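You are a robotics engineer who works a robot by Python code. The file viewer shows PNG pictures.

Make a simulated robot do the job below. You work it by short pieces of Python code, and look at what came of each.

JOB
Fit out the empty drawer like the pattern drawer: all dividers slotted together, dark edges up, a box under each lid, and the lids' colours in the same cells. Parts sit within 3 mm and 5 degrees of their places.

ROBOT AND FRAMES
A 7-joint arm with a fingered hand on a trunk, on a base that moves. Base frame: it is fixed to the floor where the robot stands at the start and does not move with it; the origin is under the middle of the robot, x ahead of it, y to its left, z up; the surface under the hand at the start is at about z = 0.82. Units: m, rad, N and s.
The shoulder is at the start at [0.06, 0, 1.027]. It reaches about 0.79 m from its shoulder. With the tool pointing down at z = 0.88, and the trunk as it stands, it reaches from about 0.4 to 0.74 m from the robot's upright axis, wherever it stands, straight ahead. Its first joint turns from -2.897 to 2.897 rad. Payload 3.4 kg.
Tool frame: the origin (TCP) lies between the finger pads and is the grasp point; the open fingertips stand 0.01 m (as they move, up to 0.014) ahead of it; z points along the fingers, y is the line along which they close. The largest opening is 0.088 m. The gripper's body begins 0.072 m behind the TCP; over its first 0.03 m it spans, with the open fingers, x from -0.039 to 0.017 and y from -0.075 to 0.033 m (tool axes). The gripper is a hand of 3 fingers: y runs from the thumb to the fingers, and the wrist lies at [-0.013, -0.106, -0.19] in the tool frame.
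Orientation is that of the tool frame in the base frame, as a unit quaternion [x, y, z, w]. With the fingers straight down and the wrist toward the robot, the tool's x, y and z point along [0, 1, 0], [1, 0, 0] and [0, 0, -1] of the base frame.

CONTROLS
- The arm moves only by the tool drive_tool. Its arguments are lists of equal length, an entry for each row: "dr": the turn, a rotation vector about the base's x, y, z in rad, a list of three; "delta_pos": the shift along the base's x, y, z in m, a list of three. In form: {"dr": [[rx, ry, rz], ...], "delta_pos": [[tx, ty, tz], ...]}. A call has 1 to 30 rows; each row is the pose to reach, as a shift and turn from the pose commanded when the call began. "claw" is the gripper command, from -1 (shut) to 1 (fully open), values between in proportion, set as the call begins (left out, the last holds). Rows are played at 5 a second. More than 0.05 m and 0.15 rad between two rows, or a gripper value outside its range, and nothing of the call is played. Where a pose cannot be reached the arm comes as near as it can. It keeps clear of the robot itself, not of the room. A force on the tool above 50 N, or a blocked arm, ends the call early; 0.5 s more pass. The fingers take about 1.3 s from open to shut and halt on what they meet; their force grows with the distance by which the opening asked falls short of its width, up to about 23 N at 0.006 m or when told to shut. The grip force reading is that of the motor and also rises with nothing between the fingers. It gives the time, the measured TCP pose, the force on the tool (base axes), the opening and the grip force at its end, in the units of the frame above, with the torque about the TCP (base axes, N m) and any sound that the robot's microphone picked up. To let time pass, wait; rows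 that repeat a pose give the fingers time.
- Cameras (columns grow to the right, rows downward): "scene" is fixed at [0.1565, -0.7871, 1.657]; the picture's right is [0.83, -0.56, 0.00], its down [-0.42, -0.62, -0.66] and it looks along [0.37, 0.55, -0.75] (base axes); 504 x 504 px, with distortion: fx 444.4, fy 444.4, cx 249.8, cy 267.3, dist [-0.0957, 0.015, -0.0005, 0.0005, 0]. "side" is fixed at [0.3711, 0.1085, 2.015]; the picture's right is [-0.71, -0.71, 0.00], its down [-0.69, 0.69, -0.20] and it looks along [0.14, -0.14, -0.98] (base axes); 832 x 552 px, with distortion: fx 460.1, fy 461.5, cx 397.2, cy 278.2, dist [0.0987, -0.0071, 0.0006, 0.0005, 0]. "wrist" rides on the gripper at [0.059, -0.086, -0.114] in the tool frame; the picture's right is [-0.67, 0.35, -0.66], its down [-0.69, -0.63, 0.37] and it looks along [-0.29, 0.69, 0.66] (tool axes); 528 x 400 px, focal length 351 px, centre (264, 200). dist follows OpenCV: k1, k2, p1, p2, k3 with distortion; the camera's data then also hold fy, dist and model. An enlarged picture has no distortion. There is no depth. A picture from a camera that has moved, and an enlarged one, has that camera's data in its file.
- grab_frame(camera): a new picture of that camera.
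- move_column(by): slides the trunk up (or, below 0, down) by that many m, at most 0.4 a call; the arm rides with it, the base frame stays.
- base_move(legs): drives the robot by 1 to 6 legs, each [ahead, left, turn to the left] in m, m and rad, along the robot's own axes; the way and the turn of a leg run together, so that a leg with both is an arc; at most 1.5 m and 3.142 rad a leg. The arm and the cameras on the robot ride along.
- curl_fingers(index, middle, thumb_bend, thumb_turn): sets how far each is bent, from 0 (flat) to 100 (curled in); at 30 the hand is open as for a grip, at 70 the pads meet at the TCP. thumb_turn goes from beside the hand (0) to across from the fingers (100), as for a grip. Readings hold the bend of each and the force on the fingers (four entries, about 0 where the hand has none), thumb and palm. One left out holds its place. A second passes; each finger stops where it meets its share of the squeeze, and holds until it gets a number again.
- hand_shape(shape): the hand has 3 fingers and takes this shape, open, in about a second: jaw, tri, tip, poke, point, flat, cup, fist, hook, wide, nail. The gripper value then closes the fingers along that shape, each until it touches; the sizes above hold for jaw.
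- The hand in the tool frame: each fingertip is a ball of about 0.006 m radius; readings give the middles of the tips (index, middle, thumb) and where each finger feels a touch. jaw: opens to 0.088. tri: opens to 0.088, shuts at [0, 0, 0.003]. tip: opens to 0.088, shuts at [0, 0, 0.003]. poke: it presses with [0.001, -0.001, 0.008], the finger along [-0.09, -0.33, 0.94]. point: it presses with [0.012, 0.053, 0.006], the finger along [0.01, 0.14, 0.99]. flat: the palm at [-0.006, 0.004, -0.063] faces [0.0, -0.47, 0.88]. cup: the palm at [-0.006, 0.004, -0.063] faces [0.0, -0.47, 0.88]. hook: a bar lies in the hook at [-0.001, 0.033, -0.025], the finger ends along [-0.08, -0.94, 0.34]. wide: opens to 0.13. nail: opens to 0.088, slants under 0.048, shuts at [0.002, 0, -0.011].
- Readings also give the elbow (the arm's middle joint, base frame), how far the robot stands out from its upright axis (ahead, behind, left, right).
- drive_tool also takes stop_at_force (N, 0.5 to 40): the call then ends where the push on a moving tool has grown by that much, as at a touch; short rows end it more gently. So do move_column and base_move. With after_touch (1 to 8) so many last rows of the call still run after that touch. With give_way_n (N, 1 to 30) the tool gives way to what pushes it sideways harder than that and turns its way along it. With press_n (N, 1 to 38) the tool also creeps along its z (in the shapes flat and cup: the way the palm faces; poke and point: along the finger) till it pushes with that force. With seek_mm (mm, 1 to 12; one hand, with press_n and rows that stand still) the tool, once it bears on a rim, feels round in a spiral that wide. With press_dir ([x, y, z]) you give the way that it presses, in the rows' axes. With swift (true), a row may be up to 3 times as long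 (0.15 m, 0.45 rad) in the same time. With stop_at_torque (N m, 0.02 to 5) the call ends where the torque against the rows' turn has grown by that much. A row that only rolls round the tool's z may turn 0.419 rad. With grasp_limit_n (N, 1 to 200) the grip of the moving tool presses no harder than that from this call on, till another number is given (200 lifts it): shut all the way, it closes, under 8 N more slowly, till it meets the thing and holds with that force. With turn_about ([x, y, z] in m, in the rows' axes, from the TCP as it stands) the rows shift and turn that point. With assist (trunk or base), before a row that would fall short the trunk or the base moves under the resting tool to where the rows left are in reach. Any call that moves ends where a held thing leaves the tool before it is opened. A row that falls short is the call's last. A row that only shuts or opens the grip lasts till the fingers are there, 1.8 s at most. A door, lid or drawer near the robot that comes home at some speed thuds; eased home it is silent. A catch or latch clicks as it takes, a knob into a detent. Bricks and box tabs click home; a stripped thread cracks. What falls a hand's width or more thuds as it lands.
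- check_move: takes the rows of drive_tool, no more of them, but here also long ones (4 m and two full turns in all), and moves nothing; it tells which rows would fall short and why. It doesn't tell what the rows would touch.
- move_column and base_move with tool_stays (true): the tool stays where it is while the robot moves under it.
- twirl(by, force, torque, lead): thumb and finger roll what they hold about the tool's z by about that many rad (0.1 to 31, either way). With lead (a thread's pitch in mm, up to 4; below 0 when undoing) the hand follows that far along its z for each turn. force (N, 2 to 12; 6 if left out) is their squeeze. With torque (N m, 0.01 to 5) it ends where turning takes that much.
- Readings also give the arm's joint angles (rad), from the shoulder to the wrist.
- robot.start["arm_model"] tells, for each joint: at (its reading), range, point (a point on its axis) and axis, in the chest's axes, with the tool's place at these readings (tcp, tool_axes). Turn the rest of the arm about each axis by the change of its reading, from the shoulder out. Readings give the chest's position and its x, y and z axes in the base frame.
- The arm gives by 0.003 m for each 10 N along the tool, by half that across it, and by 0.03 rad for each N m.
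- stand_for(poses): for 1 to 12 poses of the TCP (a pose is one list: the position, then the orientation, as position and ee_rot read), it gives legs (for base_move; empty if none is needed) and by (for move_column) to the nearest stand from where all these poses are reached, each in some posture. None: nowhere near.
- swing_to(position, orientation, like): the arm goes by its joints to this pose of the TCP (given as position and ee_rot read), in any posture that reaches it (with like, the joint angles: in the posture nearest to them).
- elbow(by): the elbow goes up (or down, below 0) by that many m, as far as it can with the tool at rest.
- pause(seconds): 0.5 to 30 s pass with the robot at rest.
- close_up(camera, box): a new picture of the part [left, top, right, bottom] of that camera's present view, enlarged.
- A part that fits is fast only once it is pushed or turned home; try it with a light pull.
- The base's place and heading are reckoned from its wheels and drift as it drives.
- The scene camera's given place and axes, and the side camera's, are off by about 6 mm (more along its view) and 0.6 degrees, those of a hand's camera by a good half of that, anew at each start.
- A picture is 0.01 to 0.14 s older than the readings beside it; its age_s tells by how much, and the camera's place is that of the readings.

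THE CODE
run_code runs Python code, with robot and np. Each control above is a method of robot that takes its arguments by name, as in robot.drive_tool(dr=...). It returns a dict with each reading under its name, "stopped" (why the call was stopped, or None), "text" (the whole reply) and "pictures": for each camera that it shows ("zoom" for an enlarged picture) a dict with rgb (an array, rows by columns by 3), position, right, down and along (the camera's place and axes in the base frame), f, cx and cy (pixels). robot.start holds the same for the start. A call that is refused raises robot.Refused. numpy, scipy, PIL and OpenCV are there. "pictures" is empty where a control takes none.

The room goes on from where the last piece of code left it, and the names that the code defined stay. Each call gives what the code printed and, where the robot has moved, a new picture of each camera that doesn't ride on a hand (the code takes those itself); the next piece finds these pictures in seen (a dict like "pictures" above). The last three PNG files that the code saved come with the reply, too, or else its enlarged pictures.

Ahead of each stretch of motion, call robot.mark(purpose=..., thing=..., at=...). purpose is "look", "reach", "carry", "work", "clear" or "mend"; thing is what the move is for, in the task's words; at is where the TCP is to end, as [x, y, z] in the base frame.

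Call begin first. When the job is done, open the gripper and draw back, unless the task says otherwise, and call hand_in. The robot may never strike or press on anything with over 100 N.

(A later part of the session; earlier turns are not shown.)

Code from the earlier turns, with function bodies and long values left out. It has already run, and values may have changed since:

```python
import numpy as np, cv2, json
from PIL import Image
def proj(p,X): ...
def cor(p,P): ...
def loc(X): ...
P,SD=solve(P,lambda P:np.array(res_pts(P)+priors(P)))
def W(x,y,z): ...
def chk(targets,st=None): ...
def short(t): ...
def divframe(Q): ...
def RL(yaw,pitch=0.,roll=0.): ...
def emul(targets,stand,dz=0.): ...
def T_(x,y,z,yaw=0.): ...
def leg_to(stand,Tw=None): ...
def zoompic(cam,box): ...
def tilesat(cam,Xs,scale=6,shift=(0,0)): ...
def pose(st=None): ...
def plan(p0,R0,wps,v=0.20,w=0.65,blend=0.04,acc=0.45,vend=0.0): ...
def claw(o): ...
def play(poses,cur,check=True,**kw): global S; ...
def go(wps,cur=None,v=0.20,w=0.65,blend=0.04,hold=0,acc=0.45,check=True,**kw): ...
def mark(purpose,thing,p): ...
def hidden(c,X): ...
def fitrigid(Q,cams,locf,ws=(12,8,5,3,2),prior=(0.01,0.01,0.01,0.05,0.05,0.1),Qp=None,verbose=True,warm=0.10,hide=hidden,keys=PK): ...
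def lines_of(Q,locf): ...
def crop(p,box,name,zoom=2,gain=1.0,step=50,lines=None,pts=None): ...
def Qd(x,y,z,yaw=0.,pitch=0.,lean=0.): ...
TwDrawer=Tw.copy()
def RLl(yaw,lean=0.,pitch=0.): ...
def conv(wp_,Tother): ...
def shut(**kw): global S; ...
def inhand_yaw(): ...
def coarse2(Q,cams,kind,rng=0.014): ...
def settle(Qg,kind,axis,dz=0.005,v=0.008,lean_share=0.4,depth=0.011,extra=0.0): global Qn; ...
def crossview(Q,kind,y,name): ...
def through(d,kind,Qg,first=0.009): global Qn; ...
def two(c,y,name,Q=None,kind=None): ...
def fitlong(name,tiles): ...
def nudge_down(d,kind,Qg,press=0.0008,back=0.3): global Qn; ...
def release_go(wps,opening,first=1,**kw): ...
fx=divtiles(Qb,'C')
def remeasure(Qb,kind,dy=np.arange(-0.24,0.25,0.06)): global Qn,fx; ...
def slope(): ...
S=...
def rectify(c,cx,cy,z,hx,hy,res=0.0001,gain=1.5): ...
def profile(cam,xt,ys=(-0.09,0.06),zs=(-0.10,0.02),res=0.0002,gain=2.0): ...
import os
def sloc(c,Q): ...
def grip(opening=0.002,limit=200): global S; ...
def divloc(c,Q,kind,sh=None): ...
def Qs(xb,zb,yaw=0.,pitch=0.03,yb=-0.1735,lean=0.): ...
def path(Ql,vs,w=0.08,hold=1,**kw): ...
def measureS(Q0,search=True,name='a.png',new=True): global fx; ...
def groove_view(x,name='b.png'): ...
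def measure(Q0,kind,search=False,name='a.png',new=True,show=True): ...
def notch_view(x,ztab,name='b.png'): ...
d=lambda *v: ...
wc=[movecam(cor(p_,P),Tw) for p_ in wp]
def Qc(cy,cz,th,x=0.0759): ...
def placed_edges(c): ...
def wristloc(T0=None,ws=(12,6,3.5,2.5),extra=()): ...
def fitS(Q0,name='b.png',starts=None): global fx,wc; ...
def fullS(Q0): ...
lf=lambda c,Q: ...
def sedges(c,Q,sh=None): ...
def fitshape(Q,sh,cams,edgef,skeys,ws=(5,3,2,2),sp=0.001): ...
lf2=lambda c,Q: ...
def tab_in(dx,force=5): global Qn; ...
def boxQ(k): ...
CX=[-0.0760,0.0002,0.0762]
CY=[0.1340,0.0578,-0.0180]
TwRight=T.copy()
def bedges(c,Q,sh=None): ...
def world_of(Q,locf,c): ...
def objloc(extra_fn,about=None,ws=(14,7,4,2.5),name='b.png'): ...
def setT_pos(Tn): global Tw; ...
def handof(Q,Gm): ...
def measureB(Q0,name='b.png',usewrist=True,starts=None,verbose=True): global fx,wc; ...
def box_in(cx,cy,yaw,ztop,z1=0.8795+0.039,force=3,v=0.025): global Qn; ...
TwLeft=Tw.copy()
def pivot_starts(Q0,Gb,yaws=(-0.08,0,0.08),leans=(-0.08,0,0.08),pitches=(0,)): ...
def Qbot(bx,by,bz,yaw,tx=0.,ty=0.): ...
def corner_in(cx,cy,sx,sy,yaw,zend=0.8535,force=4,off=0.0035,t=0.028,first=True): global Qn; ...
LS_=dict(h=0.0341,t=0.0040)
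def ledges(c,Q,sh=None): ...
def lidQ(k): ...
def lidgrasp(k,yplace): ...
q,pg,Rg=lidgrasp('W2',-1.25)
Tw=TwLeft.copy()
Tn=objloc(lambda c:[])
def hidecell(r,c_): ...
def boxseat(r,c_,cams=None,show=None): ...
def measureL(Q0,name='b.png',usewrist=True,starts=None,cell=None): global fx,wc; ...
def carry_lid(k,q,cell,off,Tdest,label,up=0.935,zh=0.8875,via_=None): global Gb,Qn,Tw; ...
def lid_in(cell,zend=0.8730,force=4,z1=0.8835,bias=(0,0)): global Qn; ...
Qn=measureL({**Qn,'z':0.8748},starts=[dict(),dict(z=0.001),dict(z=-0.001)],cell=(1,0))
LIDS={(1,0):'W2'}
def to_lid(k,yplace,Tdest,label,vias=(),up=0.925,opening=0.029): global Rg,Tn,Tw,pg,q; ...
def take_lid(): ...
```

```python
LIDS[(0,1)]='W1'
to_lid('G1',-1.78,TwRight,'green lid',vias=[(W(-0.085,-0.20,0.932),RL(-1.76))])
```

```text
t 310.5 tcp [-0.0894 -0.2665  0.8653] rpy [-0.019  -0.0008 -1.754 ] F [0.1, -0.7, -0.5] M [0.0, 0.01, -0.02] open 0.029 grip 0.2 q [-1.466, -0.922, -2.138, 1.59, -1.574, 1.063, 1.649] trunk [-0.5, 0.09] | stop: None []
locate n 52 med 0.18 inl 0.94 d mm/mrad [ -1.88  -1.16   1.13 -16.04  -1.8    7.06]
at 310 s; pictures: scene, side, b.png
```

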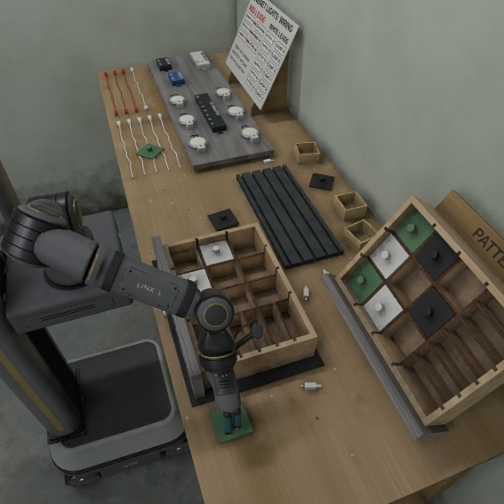

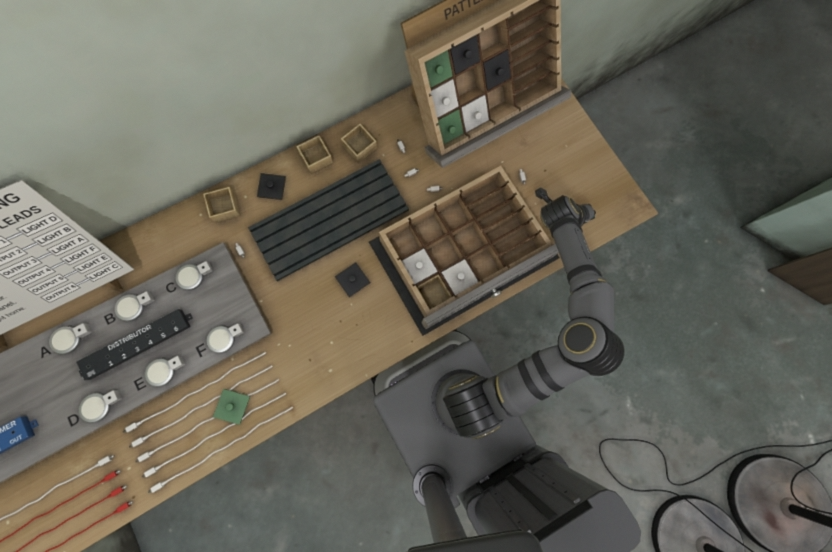

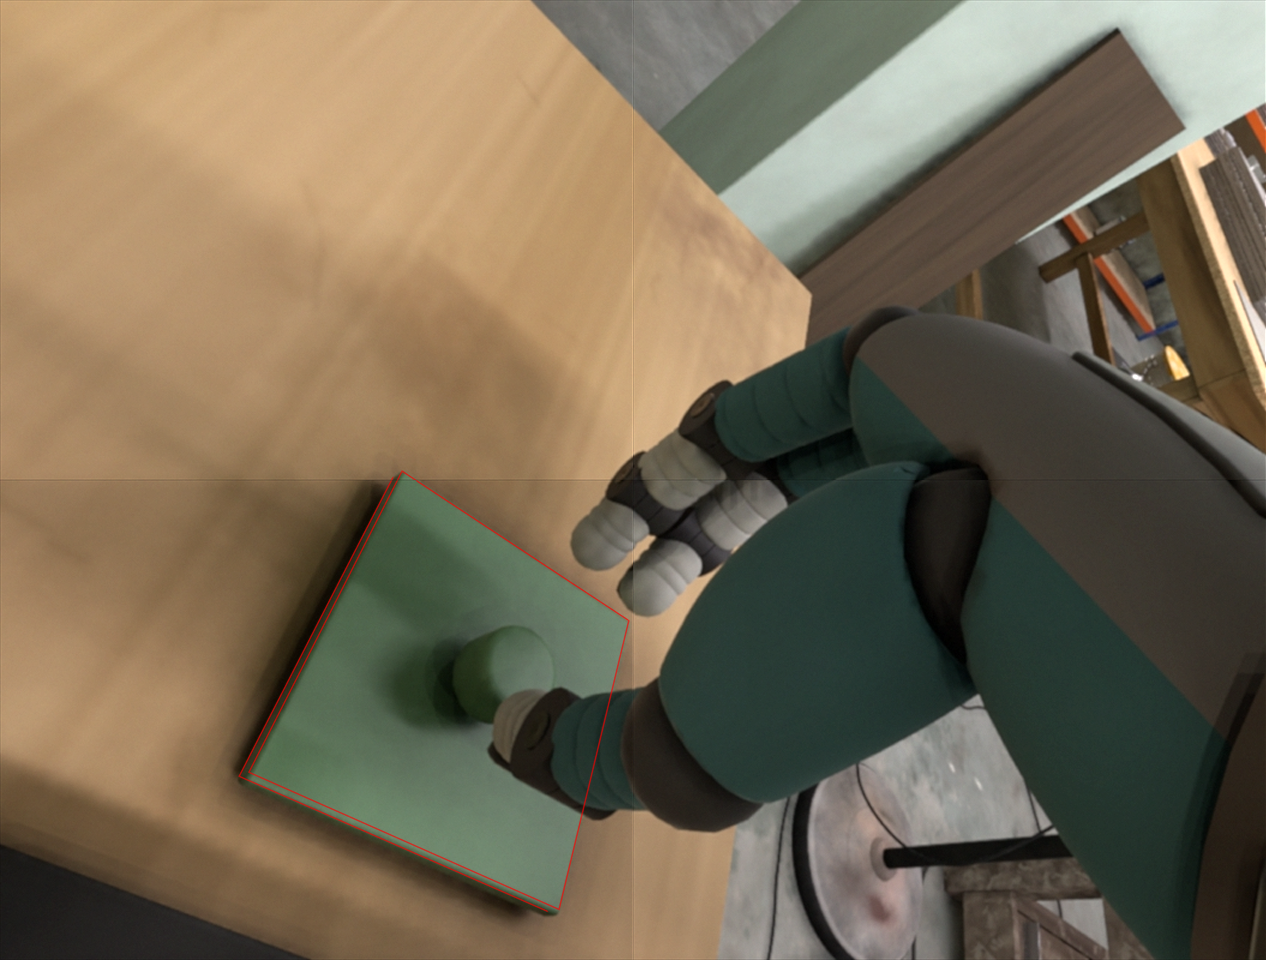

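```python
print(S['elbow'])
if take_lid(): carry_lid('G1',q,(0,0),(0.006,-0.004),TwDrawer,'green lid',up=0.942)
```

```text
[0.1521, -0.175, 1.1675]
t 311.8 tcp [-0.0881 -0.2643  0.8404] rpy [ 0.0024  0.0012 -1.7627] F [0.1, 0.4, -0.9] M [-0.01, 0.01, 0.01] open 0.029 grip 0.1 q [-1.485, -0.956, -2.171, 1.607, -1.625, 1.042, 1.719] trunk [-0.5, 0.09] | stop: None []
t 313.3 tcp [-0.0883 -0.2641  0.8405] rpy [ 0.0024  0.0012 -1.7627] F [-0.3, -0.5, -0.1] M [-0.01, -0.04, 0.03] open 0.012 grip 10.0 q [-1.485, -0.956, -2.171, 1.609, -1.623, 1.042, 1.717] trunk [-0.5, 0.09] | stop: None ['mean force: [0.25, -0.25, 0.17]', 'touch: [[0.0029, 0.007, 0.0024], [-0.0068, 0.0065, 0.0033], [-0.0008, -0.0087, 0.0015]]']
[4.6, 3.8, 0.0, 0.0, 7.7, 0.0] [[0.0058, 0.0101, 0.0033], [-0.0092, 0.0106, 0.0022], [-0.0001, -0.0133, 0.0024]]
[[0.0029, 0.007, 0.0024], [-0.0068, 0.0065, 0.0033], [-0.0008, -0.0087, 0.0015]] 0.012
G [-0.0023  0.0008  0.0133]
t 317.0 tcp [-0.0682  0.1304  0.9004] rpy [ 0.0131 -0.0002 -1.7875] F [0.4, 1.5, -0.3] M [-0.01, -0.03, 0.0] open 0.01 grip 9.8 q [-1.326, 0.019, -1.234, 2.354, -0.679, 1.105, 2.297] trunk [-0.5, 0.09] | stop: None ['mean force: [0.12, 0.14, -1.04]', 'touch: [[0.0029, 0.0062, 0.003], [-0.0081, 0.0072, 0.0042], [-0.0019, -0.008, 0.0018]]']
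[5.4, 5.3, 0.1, 0.0, 9.6, 0.1] [[0.0029, 0.0062, 0.003], [-0.0081, 0.0072, 0.0042], [-0.0019, -0.008, 0.0018]]
locate n 288 med 0.35 inl 0.87 d mm/mrad [-0.98 -2.26 -3.36 -5.43 -7.26 -1.29]
scores [313, 306, 305, 304, 304, 303, 302, 300, 298, 295, 271, 250, 247, 205, 198]
fit scene:32/0.34 side:11/1.30 wrist:2/2.13 wrist:27/0.43 wrist:6/0.11 sd [0.16 0.2  0.21 6.51 7.13 7.63]
{'x': -0.0715, 'y': 0.1327, 'z': 0.8866, 'pitch': 0.0252, 'lean': -0.0375, 'yaw': -0.0064} corner z [0.8887 0.887  0.8844 0.8862]
at 317 s; pictures: scene, side, b.png
```

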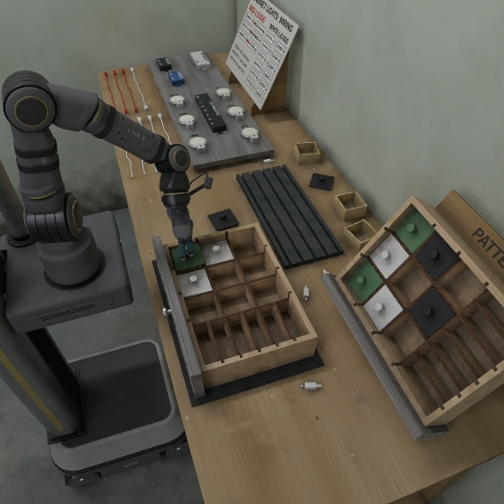

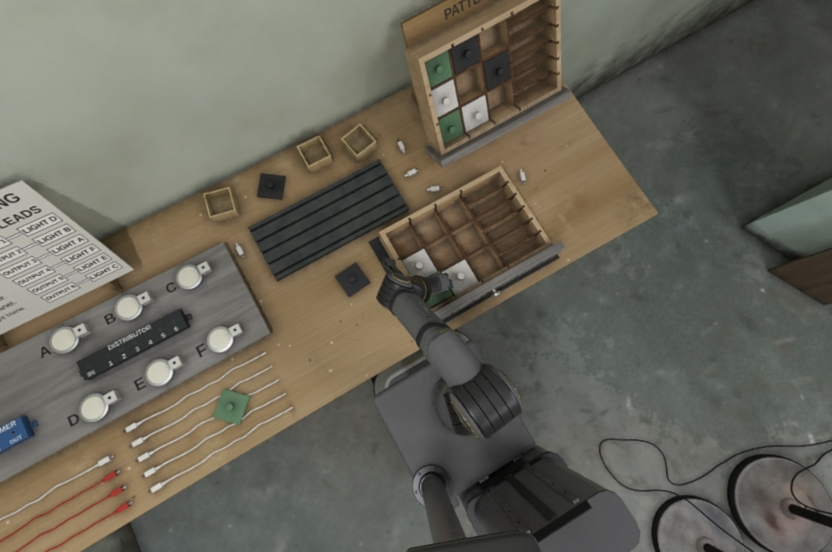

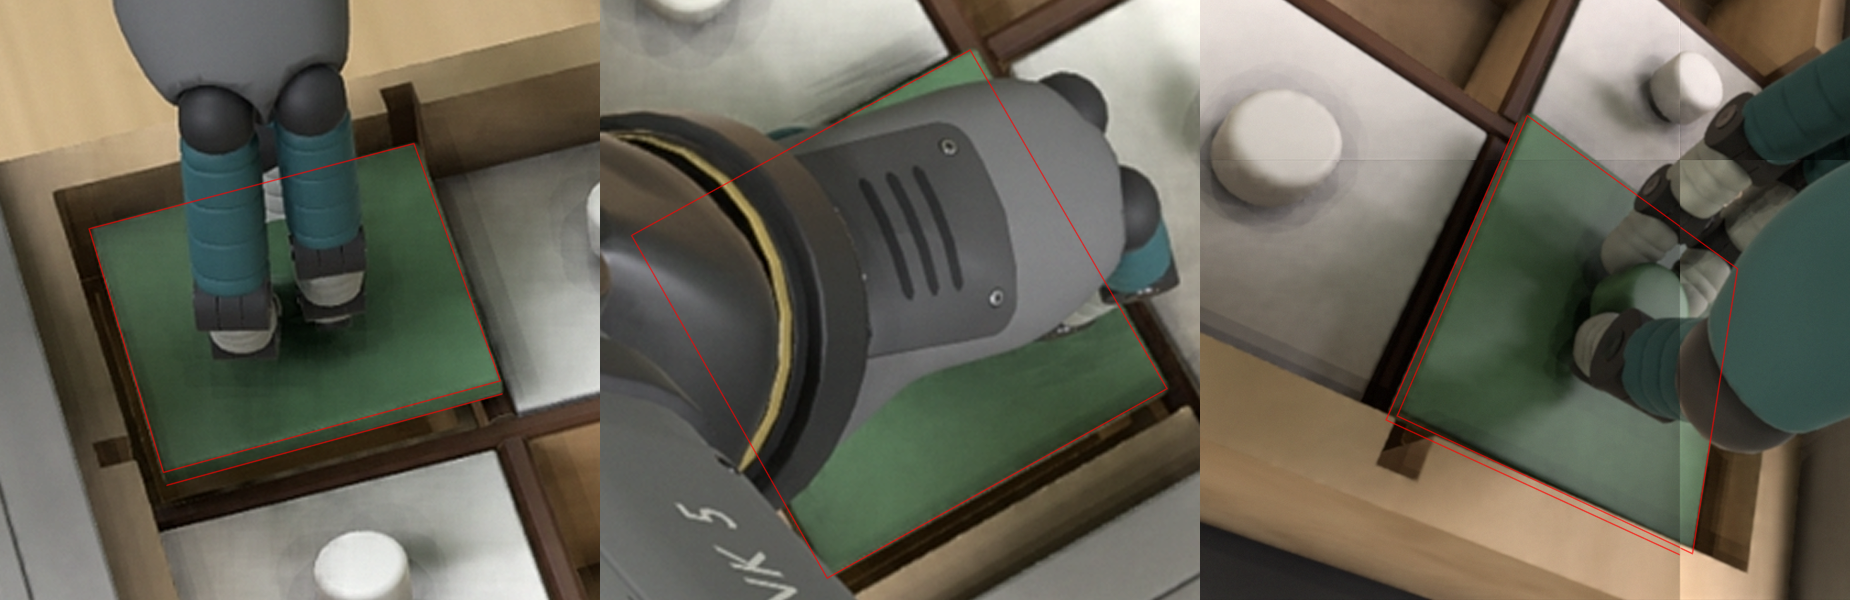

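```python
def greenish(c):
    c2=dict(c); a=c['rgb'].astype(float); g=(a[...,1]-a[...,0])/(a.sum(2)/3+25); g=np.clip(110+330*g,0,255).astype(np.uint8)
    c2['rgb']=np.dstack([g,g,g]); 
    for k in ('GX','GY','WARM'): c2.pop(k,None)
    return c2
def silh(c,Q):
    """outline only"""
    E=ledges(c,Q); out=[]
    for e in E:
        n=(e[0]+e[1])[:2]; 
        if e[0][2]==0 and any(f[0][2]<0 and np.allclose((f[0]+f[1])[:2],n) for f in E): continue
        out.append((e[0],e[1],np.array([0,0,0.]),0))
    return out
def silh(c,Q):
    o,R=divframe(Q); v=R.T@(np.asarray(c['position'])-o); h=LS_['h']; E=[]
    for k in range(4):
        n=np.array([np.cos(k*np.pi/2),np.sin(k*np.pi/2),0]); t=np.array([-n[1],n[0],0]); dn=np.array([0,0,-LS_['t']+0.0003 if v@n>h else -0.0003])
        E.append((n*h-t*h+dn,n*h+t*h+dn,n*0.02,0))
    return E
gc=[greenish(c) for c in fx+wc]
Q_=fitrigid(Qn,gc,silh,ws=(5,3,2),warm=None,prior=(0.005,0.005,0.004,0.1,0.05,0.05)); print({k:round(float(v),4) for k,v in Q_.items()})
ims=[]
for c,hh in ((gc[0],150),(gc[1],125),(gc[4],200)):
    u,v=proj(c,divframe(Q_)[0]); crop(c,(u-hh,v-hh,u+hh,v+hh),'_t.png',zoom=300/hh,gain=1.0,step=0,lines=lines_of(Q_,silh)(c)); ims.append(np.array(Image.open('_t.png').resize((600,600))))
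os.remove('_t.png'); Image.fromarray(np.hstack(ims)).save('a.png')
```

```text
fit scene:24/0.43 side:12/1.82 wrist:2/0.31 wrist:20/0.16 wrist:6/0.11 sd [0.14 0.16 0.22 5.43 7.76 8.78]
{'x': -0.0712, 'y': 0.132, 'z': 0.8873, 'pitch': 0.0289, 'lean': -0.0369, 'yaw': -0.0155}
at 317 s; pictures: a.png
```

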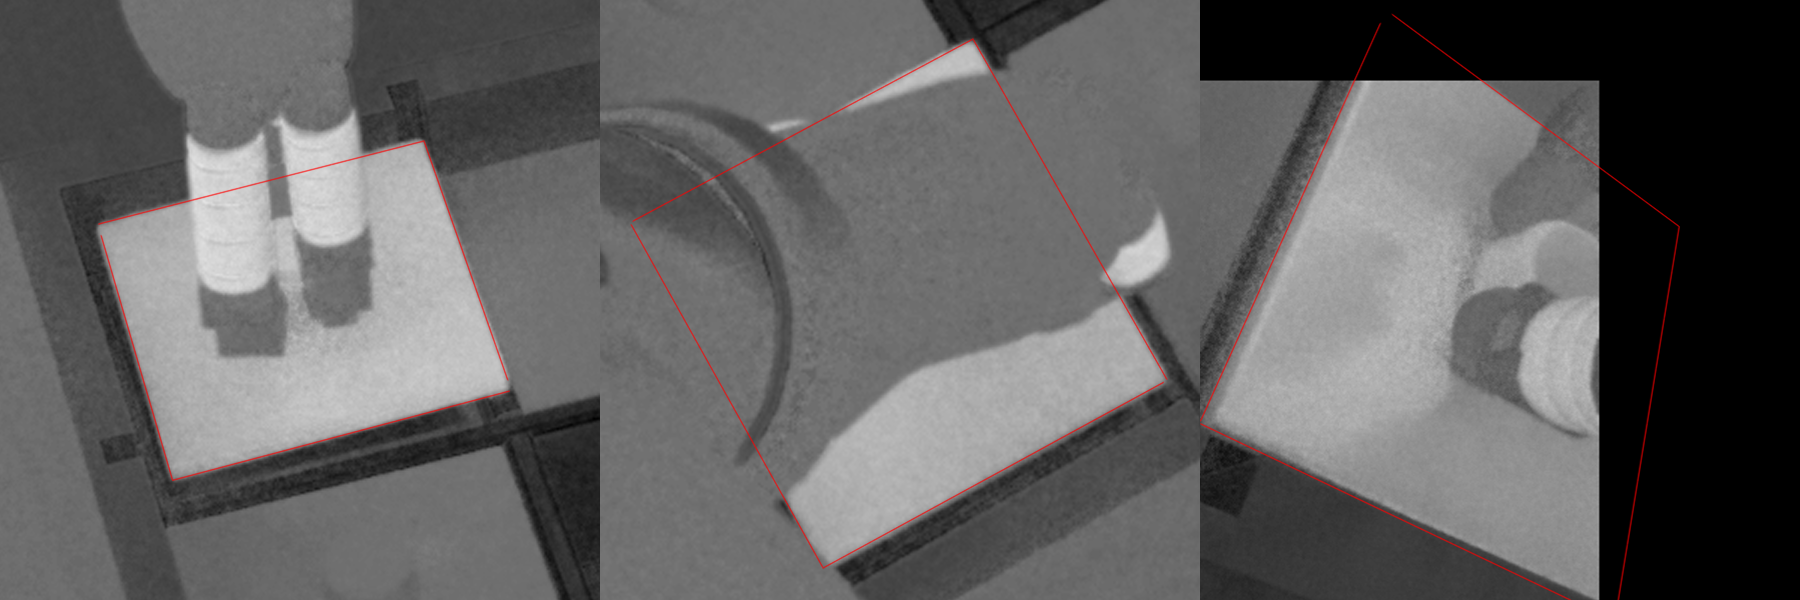

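```python
Qn={**Q_,'y':0.1321,'yaw':-0.012}
lid_in((0,0),zend=0.8728,force=10,bias=(-0.0001,-0.0007))
```

```text
t 319.8 tcp [-0.0715  0.135   0.8881] rpy [-0.0271 -0.0359 -1.7723] F [0.6, -1.1, 5.5] M [0.02, 0.0, 0.0] open 0.0123 grip 13.8 q [-1.328, 0.178, -1.236, 2.363, -0.562, 1.028, 2.22] trunk [-0.5, 0.09] | stop: None ['touch: [[0.0027, 0.0056, 0.0041], [-0.0076, 0.0073, 0.0035], [-0.001, -0.0081, 0.0019]]']
locate n 279 med 0.32 inl 0.86 d mm/mrad [-0.1  -2.42 -2.13 -4.49 -8.02 -2.67]
scores [290, 249, 247, 242, 228, 227, 223, 223, 222, 214]
fit scene:11/0.15 side:6/0.29 wrist:3/0.32 wrist:11/0.54 wrist:4/0.98 sd [ 0.16  0.38  0.42 10.35 16.44 18.91]
{'x': -0.0754, 'y': 0.133, 'z': 0.8758, 'yaw': 0.0102, 'pitch': 0.0802, 'lean': -0.0496} corner z [0.8803 0.8748 0.8714 0.8769]
off box mm 0.72 -2.05
at 320 s; pictures: scene, side, b.png
```

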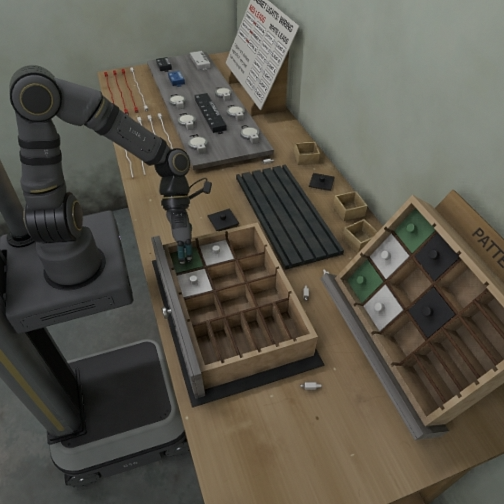

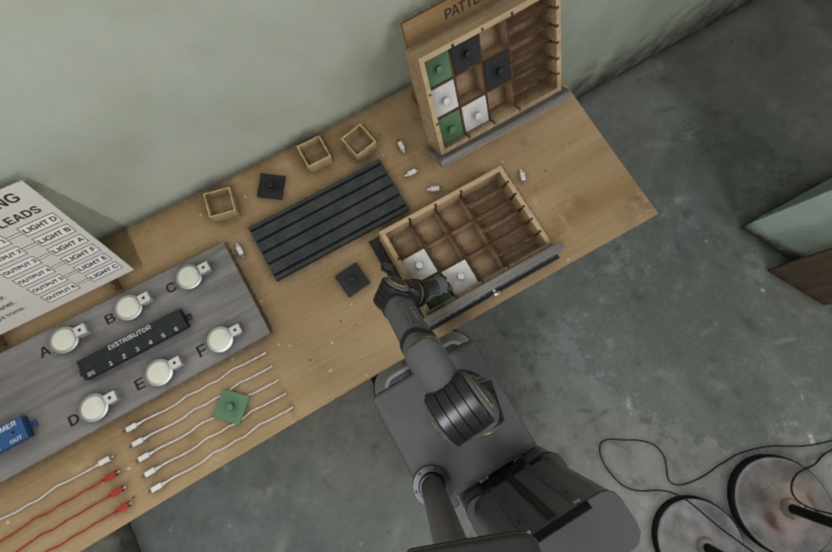

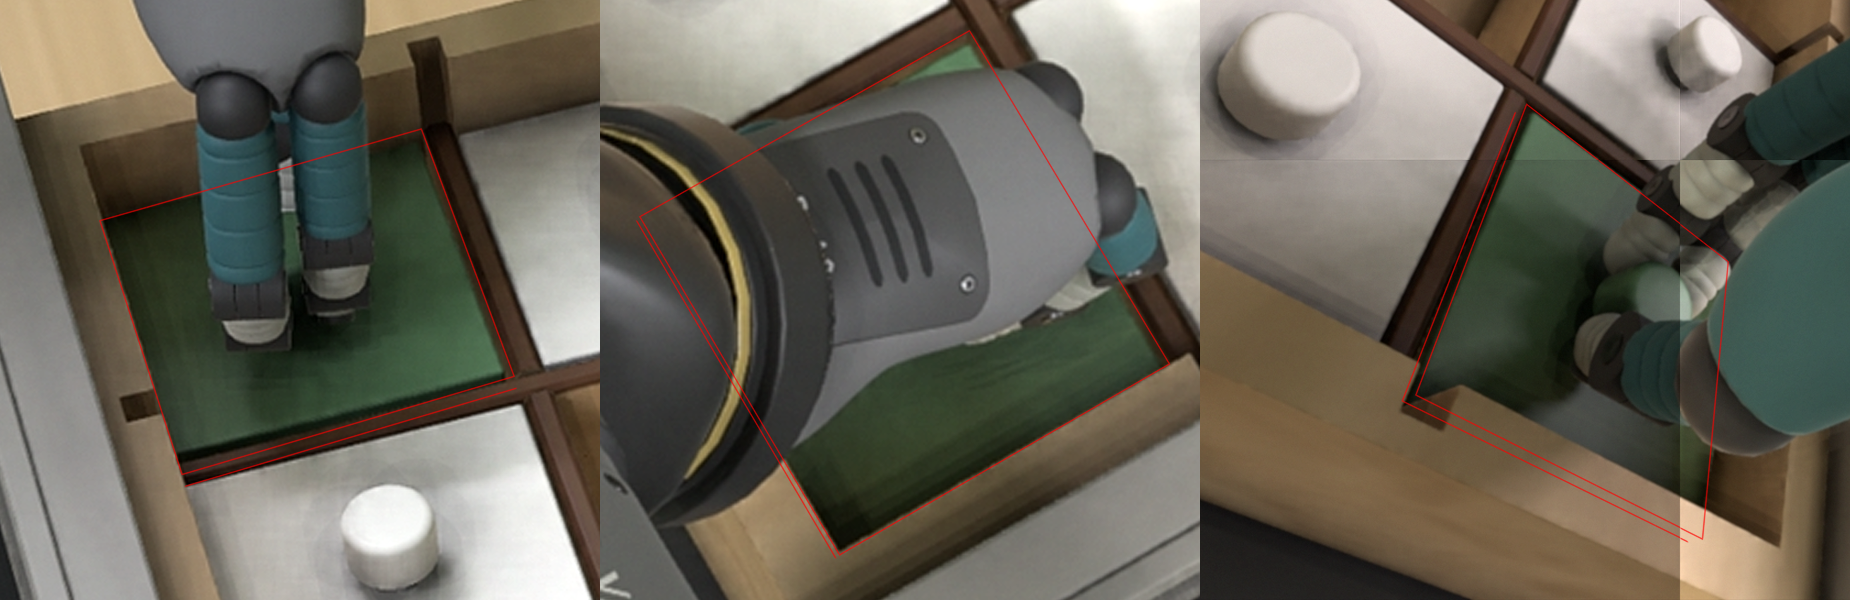

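```python
def colourfit(Q0,conv_=greenish,cell=None,name='a.png'):
    gc=[conv_(c) for c in fx+wc]; top=lambda c,Q:[(a+[0,0,-0.0003],b+[0,0,-0.0003],i,1) for a,b,i,s in ledges(c,Q) if a[2]==0]
    Q=fitrigid(Q0,gc,top if cell else silh,ws=(5,3,2),warm=None,prior=(0.005,0.005,0.004,0.1,0.05,0.05),hide=hidecell(*cell) if cell else hidden); print({k:round(float(v),4) for k,v in Q.items()})
    ims=[]
    for c,hh in ((gc[0],150),(gc[1],125))+(((gc[4],200),) if len(gc)>4 else ()):
        u,v=proj(c,divframe(Q)[0]); crop(c,(u-hh,v-hh,u+hh,v+hh),'_t.png',zoom=300/hh,gain=1.0,step=0,lines=lines_of(Q,top if cell else silh)(c)); ims.append(np.array(Image.open('_t.png').resize((600,600))))
    os.remove('_t.png'); Image.fromarray(np.hstack(ims)).save(name); return Q
Qn=colourfit(Qd(-0.0761,0.1344,0.8755,0,0,0),cell=(0,0))
```

```text
fit scene:17/0.15 side:4/0.61 wrist:2/0.06 wrist:14/0.11 wrist:2/0.08 sd [0.15 0.21 0.28 8.41 9.15 8.63]
{'x': -0.0769, 'y': 0.1346, 'z': 0.8755, 'yaw': 0.0014, 'pitch': -0.0061, 'lean': 0.0026}
at 320 s; pictures: a.png
```

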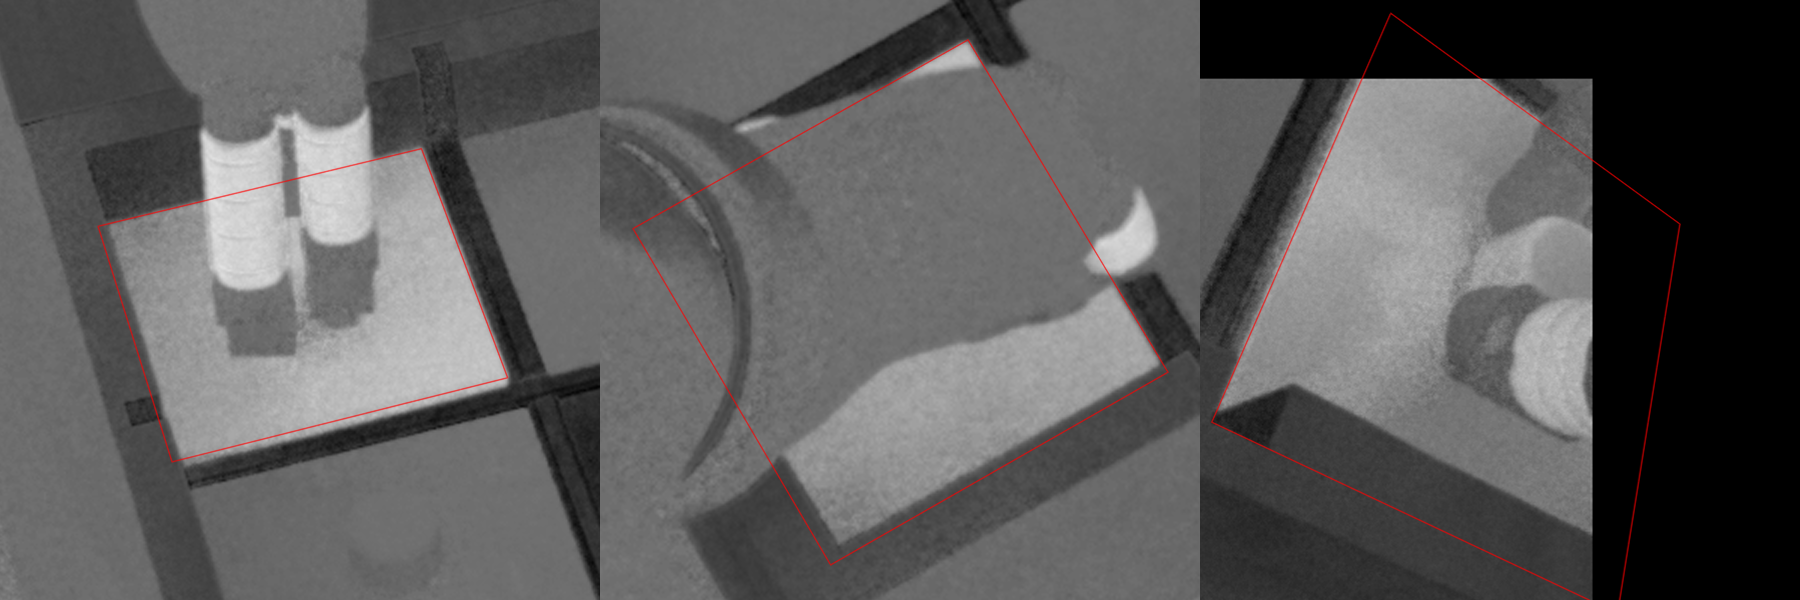

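```python
LIDS[(0,0)]='G1'
def Bg(k,yw=None,z=0.8555,lean=0.):
    q=boxQ(k); yw=q['yaw'] if yw is None else yw; return (W(q['x'],q['y'],z),RLl(yw,lean))
def Ag(k,z=0.8545,lean=-0.12):
    q=boxQ(k); return (W(q['x'],q['y'],z)-0.0323*RL(q['yaw'])[:,1],RLl(q['yaw'],lean))
up=lambda t,h=0.1:(t[0]+[0,0,h],t[1])
for st in ((-0.24,0.315,0),(-0.22,0.315,0),(-0.20,0.315,0)):
    print(st)
    for nm,t in (('F1A',Ag('F1')),('F1B',Bg('F1')),('F2B',Bg('F2')),('F3B',Bg('F3')),('F3A',Ag('F3')),('B2',T_(0.398,0.364,0.8412,0.0)),('G2',T_(-0.069,0.704,0.8412,0.0)),('B1',T_(0.063,0.296,0.8412,-1.3)),
                 ('r2c0A',(W(0.044,0.134,0.8865),RLl(0,-0.12))),('r2c1B',T_(0.076,0.058,0.8865,-np.pi/2)),('r1c2B',T_(0,-0.018,0.8865,-np.pi/2)),('r2c0L',T_(0.076,0.134,0.888,-1.4))):
        print('  ',nm,short(chk(emul([up(t,0.09),t],st,0.085))))
a=zoompic('scene',[0,180,250,430]); b=zoompic('side',[340,300,660,552])
Image.fromarray(np.hstack([cv2.resize(np.clip(a['rgb']*1.7,0,255).astype(np.uint8),(700,700)),cv2.resize(np.clip(b['rgb']*1.5,0,255).astype(np.uint8),(int(700*b['rgb'].shape[1]/b['rgb'].shape[0]),700))])).save('a.png')
```

```text
(-0.24, 0.315, 0)
   F1A ok
   F1B row 2 (row 2: the arm is stretched; short by 0.023 m and 0.0 rad; the last pose is in reach 
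   F2B ok
   F3B row 1, 2 (row 1: the arm is stretched; short by 0.005 m and 0.017 rad; no clear posture reac
   F3A ok
   B2 ok
   G2 ok
   B1 ok
   r2c0A row 1, 2 (row 1: joint 4 at its end (1 is at the shoulder); short by 0.079 m and 1.326 rad; 
   r2c1B ok
   r1c2B ok
   r2c0L ok
(-0.22, 0.315, 0)
   F1A ok
   F1B ok
   F2B ok
   F3B ok
   F3A ok
   B2 ok
   G2 ok
   B1 ok
   r2c0A row 1, 2 (row 1: joint 4 at its end (1 is at the shoulder); short by 0.08 m and 1.361 rad; a
   r2c1B ok
   r1c2B ok
   r2c0L ok
(-0.2, 0.315, 0)
   F1A ok
   F1B ok
   F2B ok
   F3B ok
   F3A ok
   B2 ok
   G2 ok
   B1 ok
   r2c0A row 1, 2 (row 1: joint 4 at its end (1 is at the shoulder); short by 0.084 m and 1.414 rad; 
   r2c1B ok
   r1c2B ok
   r2c0L ok
at 320 s; pictures: scene, side, a.png
```

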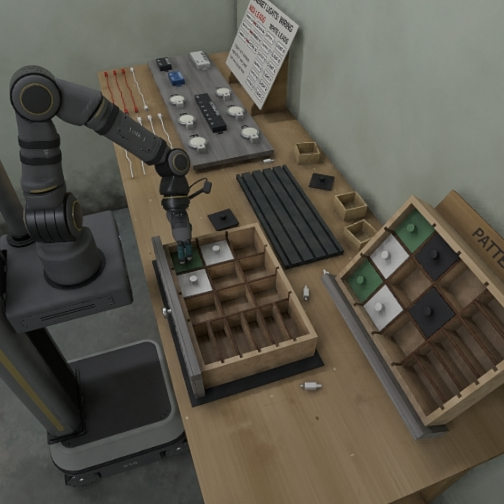

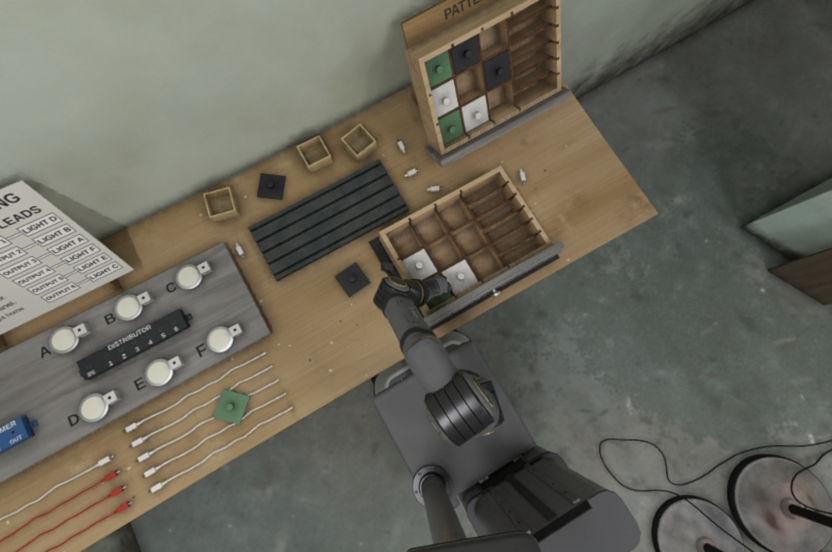

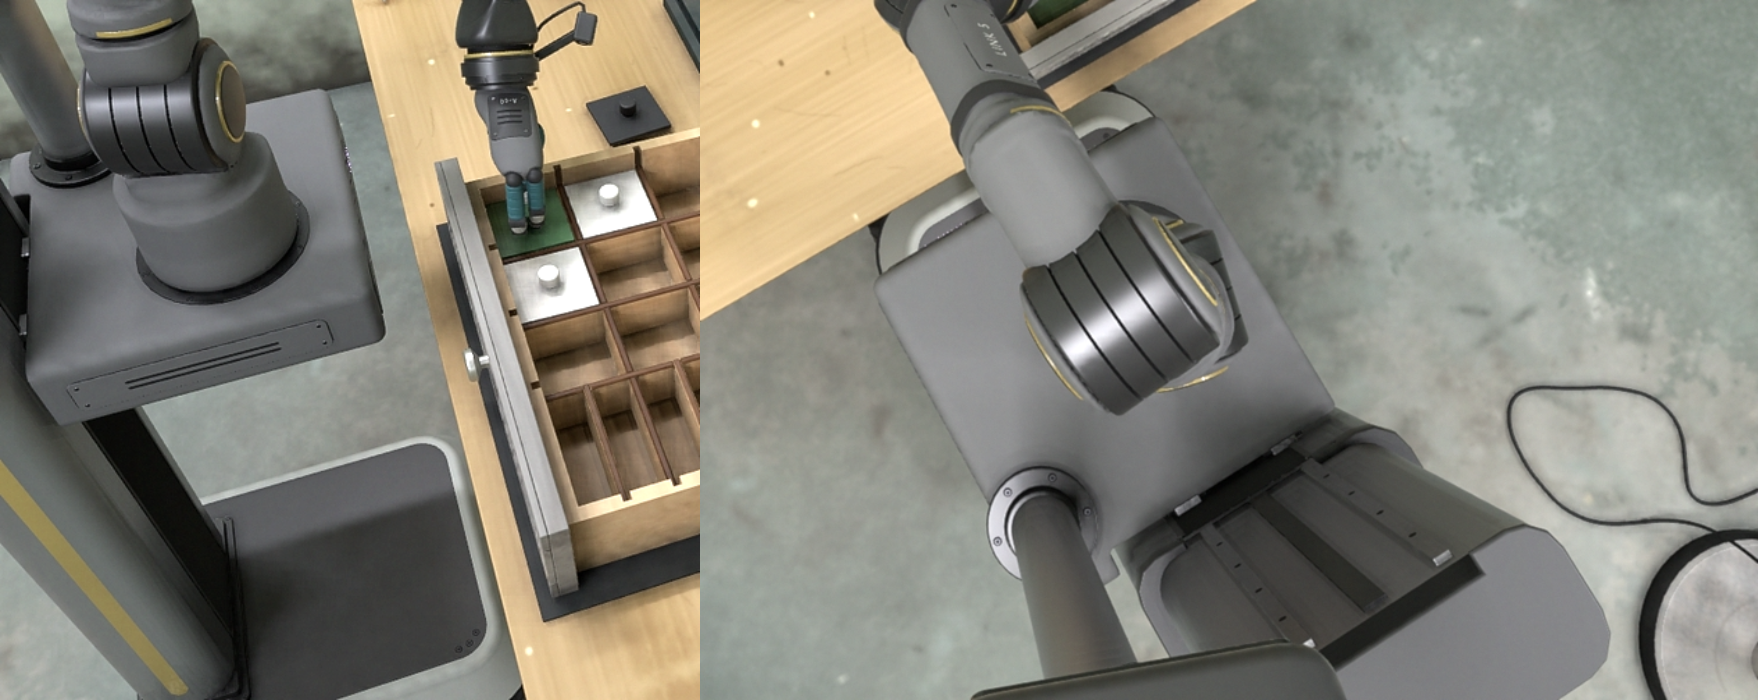

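```python
stB=(-0.192,0.335,0)
def Af(k,z=0.8545,lean=-0.04):
    q=boxQ(k); return (W(q['x'],q['y'],z)+0.0323*RL(q['yaw'])[:,1],RLl(q['yaw'],lean))
here=(pose()[0]+W(0.143,0.125,0.08)-W(0,0,0),pose()[1])
for nm,ts in (('F2A',[up(Af('F2'),0.1),Af('F2'),up(Af('F2'),0.1),T_(0.076,0.102,0.95,-np.pi/2),T_(0.076,0.102,0.8865,-np.pi/2)]),
              ('F1B',[up(Bg('F1')),Bg('F1'),up(Bg('F1')),T_(0.076,0.058,0.95,-np.pi/2),T_(0.076,0.058,0.8865,-np.pi/2)]),
              ('F3B',[up(Bg('F3')),Bg('F3'),up(Bg('F3')),T_(0.0,-0.018,0.95,-np.pi/2),T_(0.0,-0.018,0.8865,-np.pi/2)]),
              ('B1',[T_(0.063,0.296,0.93,-1.9),T_(0.063,0.296,0.8412,-1.9),T_(0.063,0.296,0.93,-1.9),T_(0,-0.018,0.93,-2.0),T_(0,-0.018,0.888,-2.0)]),
              ('B2',[T_(0.398,0.364,0.93,-0.4),T_(0.398,0.364,0.8412,-0.4),T_(0.398,0.364,0.93,-0.4),T_(0.076,0.058,0.93,-1.35),T_(0.076,0.058,0.888,-1.35)]),
              ('G2',[T_(0.16,0.5,0.93,-0.3),T_(-0.069,0.704,0.93,0.77),T_(-0.069,0.704,0.8412,0.77),T_(-0.069,0.704,0.93,0.77),T_(0.16,0.5,0.93,-0.3),T_(0.076,0.134,0.93,-1.57),T_(0.076,0.134,0.888,-1.57)])):
    print(nm,short(chk(emul(ts,stB,0.08))))
print(sorted(os.listdir('pics'))[:12],len(os.listdir('pics')))
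Image.fromarray(np.clip(cv2.resize(robot.start['pictures']['wrist']['rgb'],None,fx=2,fy=2)*1.6,0,255).astype(np.uint8)).save('a.png')
print(leg_to(stB,Tw))
```

```text
F2A ok
F1B ok
F3B ok
B1 ok
B2 ok
G2 ok
['000_scene.json', '000_scene.png', '000_side.json', '000_side.png', '000_wrist.json', '000_wrist.png', '001_scene.json', '001_scene.png', '001_side.json', '001_side.png', '002_zoom.json', '002_zoom.png'] 1796
[0.14200002835746978, 0.12507364657147363, -0.005629246016516876]
at 320 s; pictures: scene, side, a.png
```

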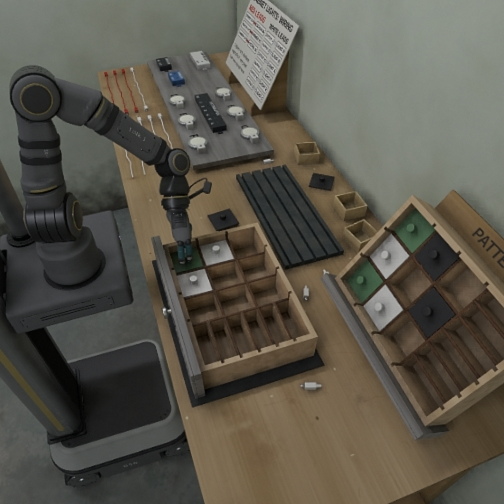

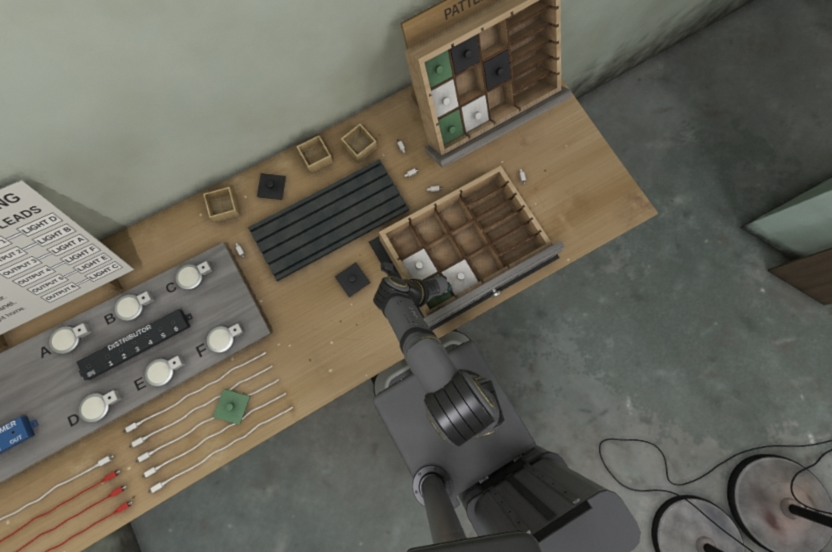

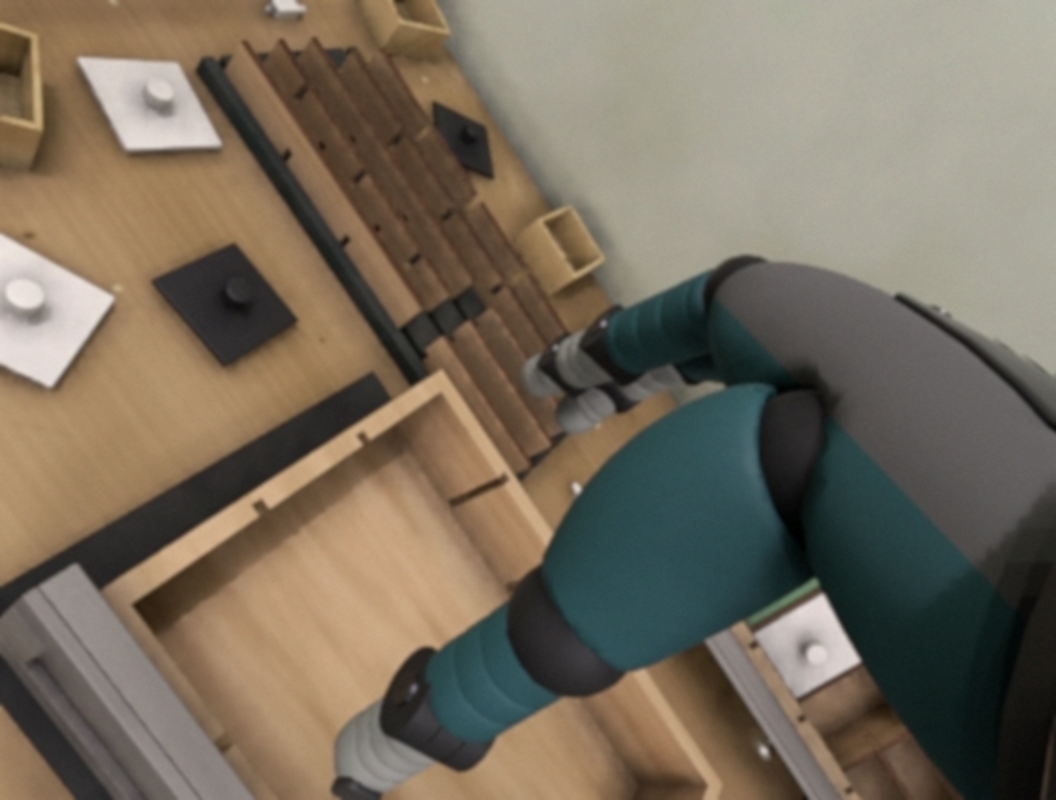

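```python
def gridtop(cam,cx,cy,z,hx,hy,res=0.0005,scale=2.2):
    c=tilesat(cam,[W(cx,cy,z)],scale=scale)[0]; im=rectify(c,cx,cy,z,hx,hy,res=res,gain=1.5); ov=im.copy()
    for x in np.arange(-0.3,0.7,0.02):
        v=int(round((cx+hx-x)/res))
        if 0<=v<im.shape[0]: cv2.line(ov,(0,v),(im.shape[1],v),(255,255,0),1); cv2.putText(im,'%.2f'%x,(2,v-2),0,0.4,(255,255,255),1); cv2.putText(ov,'%.2f'%x,(2,v-2),0,0.4,(255,255,255),1)
    for y in np.arange(-0.5,0.9,0.05):
        u=int(round((cy+hy-y)/res))
        if 0<=u<im.shape[1]: cv2.line(ov,(u,0),(u,im.shape[0]),(255,255,0),1); cv2.putText(im,'%.2f'%y,(u+2,12),0,0.4,(255,255,255),1); cv2.putText(ov,'%.2f'%y,(u+2,12),0,0.4,(255,255,255),1)
    return cv2.addWeighted(ov,0.25,im,0.75,0)
Image.fromarray(gridtop('side',0.39,0.25,0.82,0.16,0.38)).save('a.png')
a=zoompic('scene',[300,160,504,364]); b=zoompic('side',[330,0,570,190])
crop(a,(0,0,504,504),'b.png',zoom=1.8,gain=1.4,step=50); crop(b,(0,0,b['rgb'].shape[1],b['rgb'].shape[0]),'c.png',zoom=1.5,gain=1.3,step=50); pa,pb=cor(a,P),cor(b,P)
```

```text
at 320 s; pictures: a.png, b.png, c.png
```

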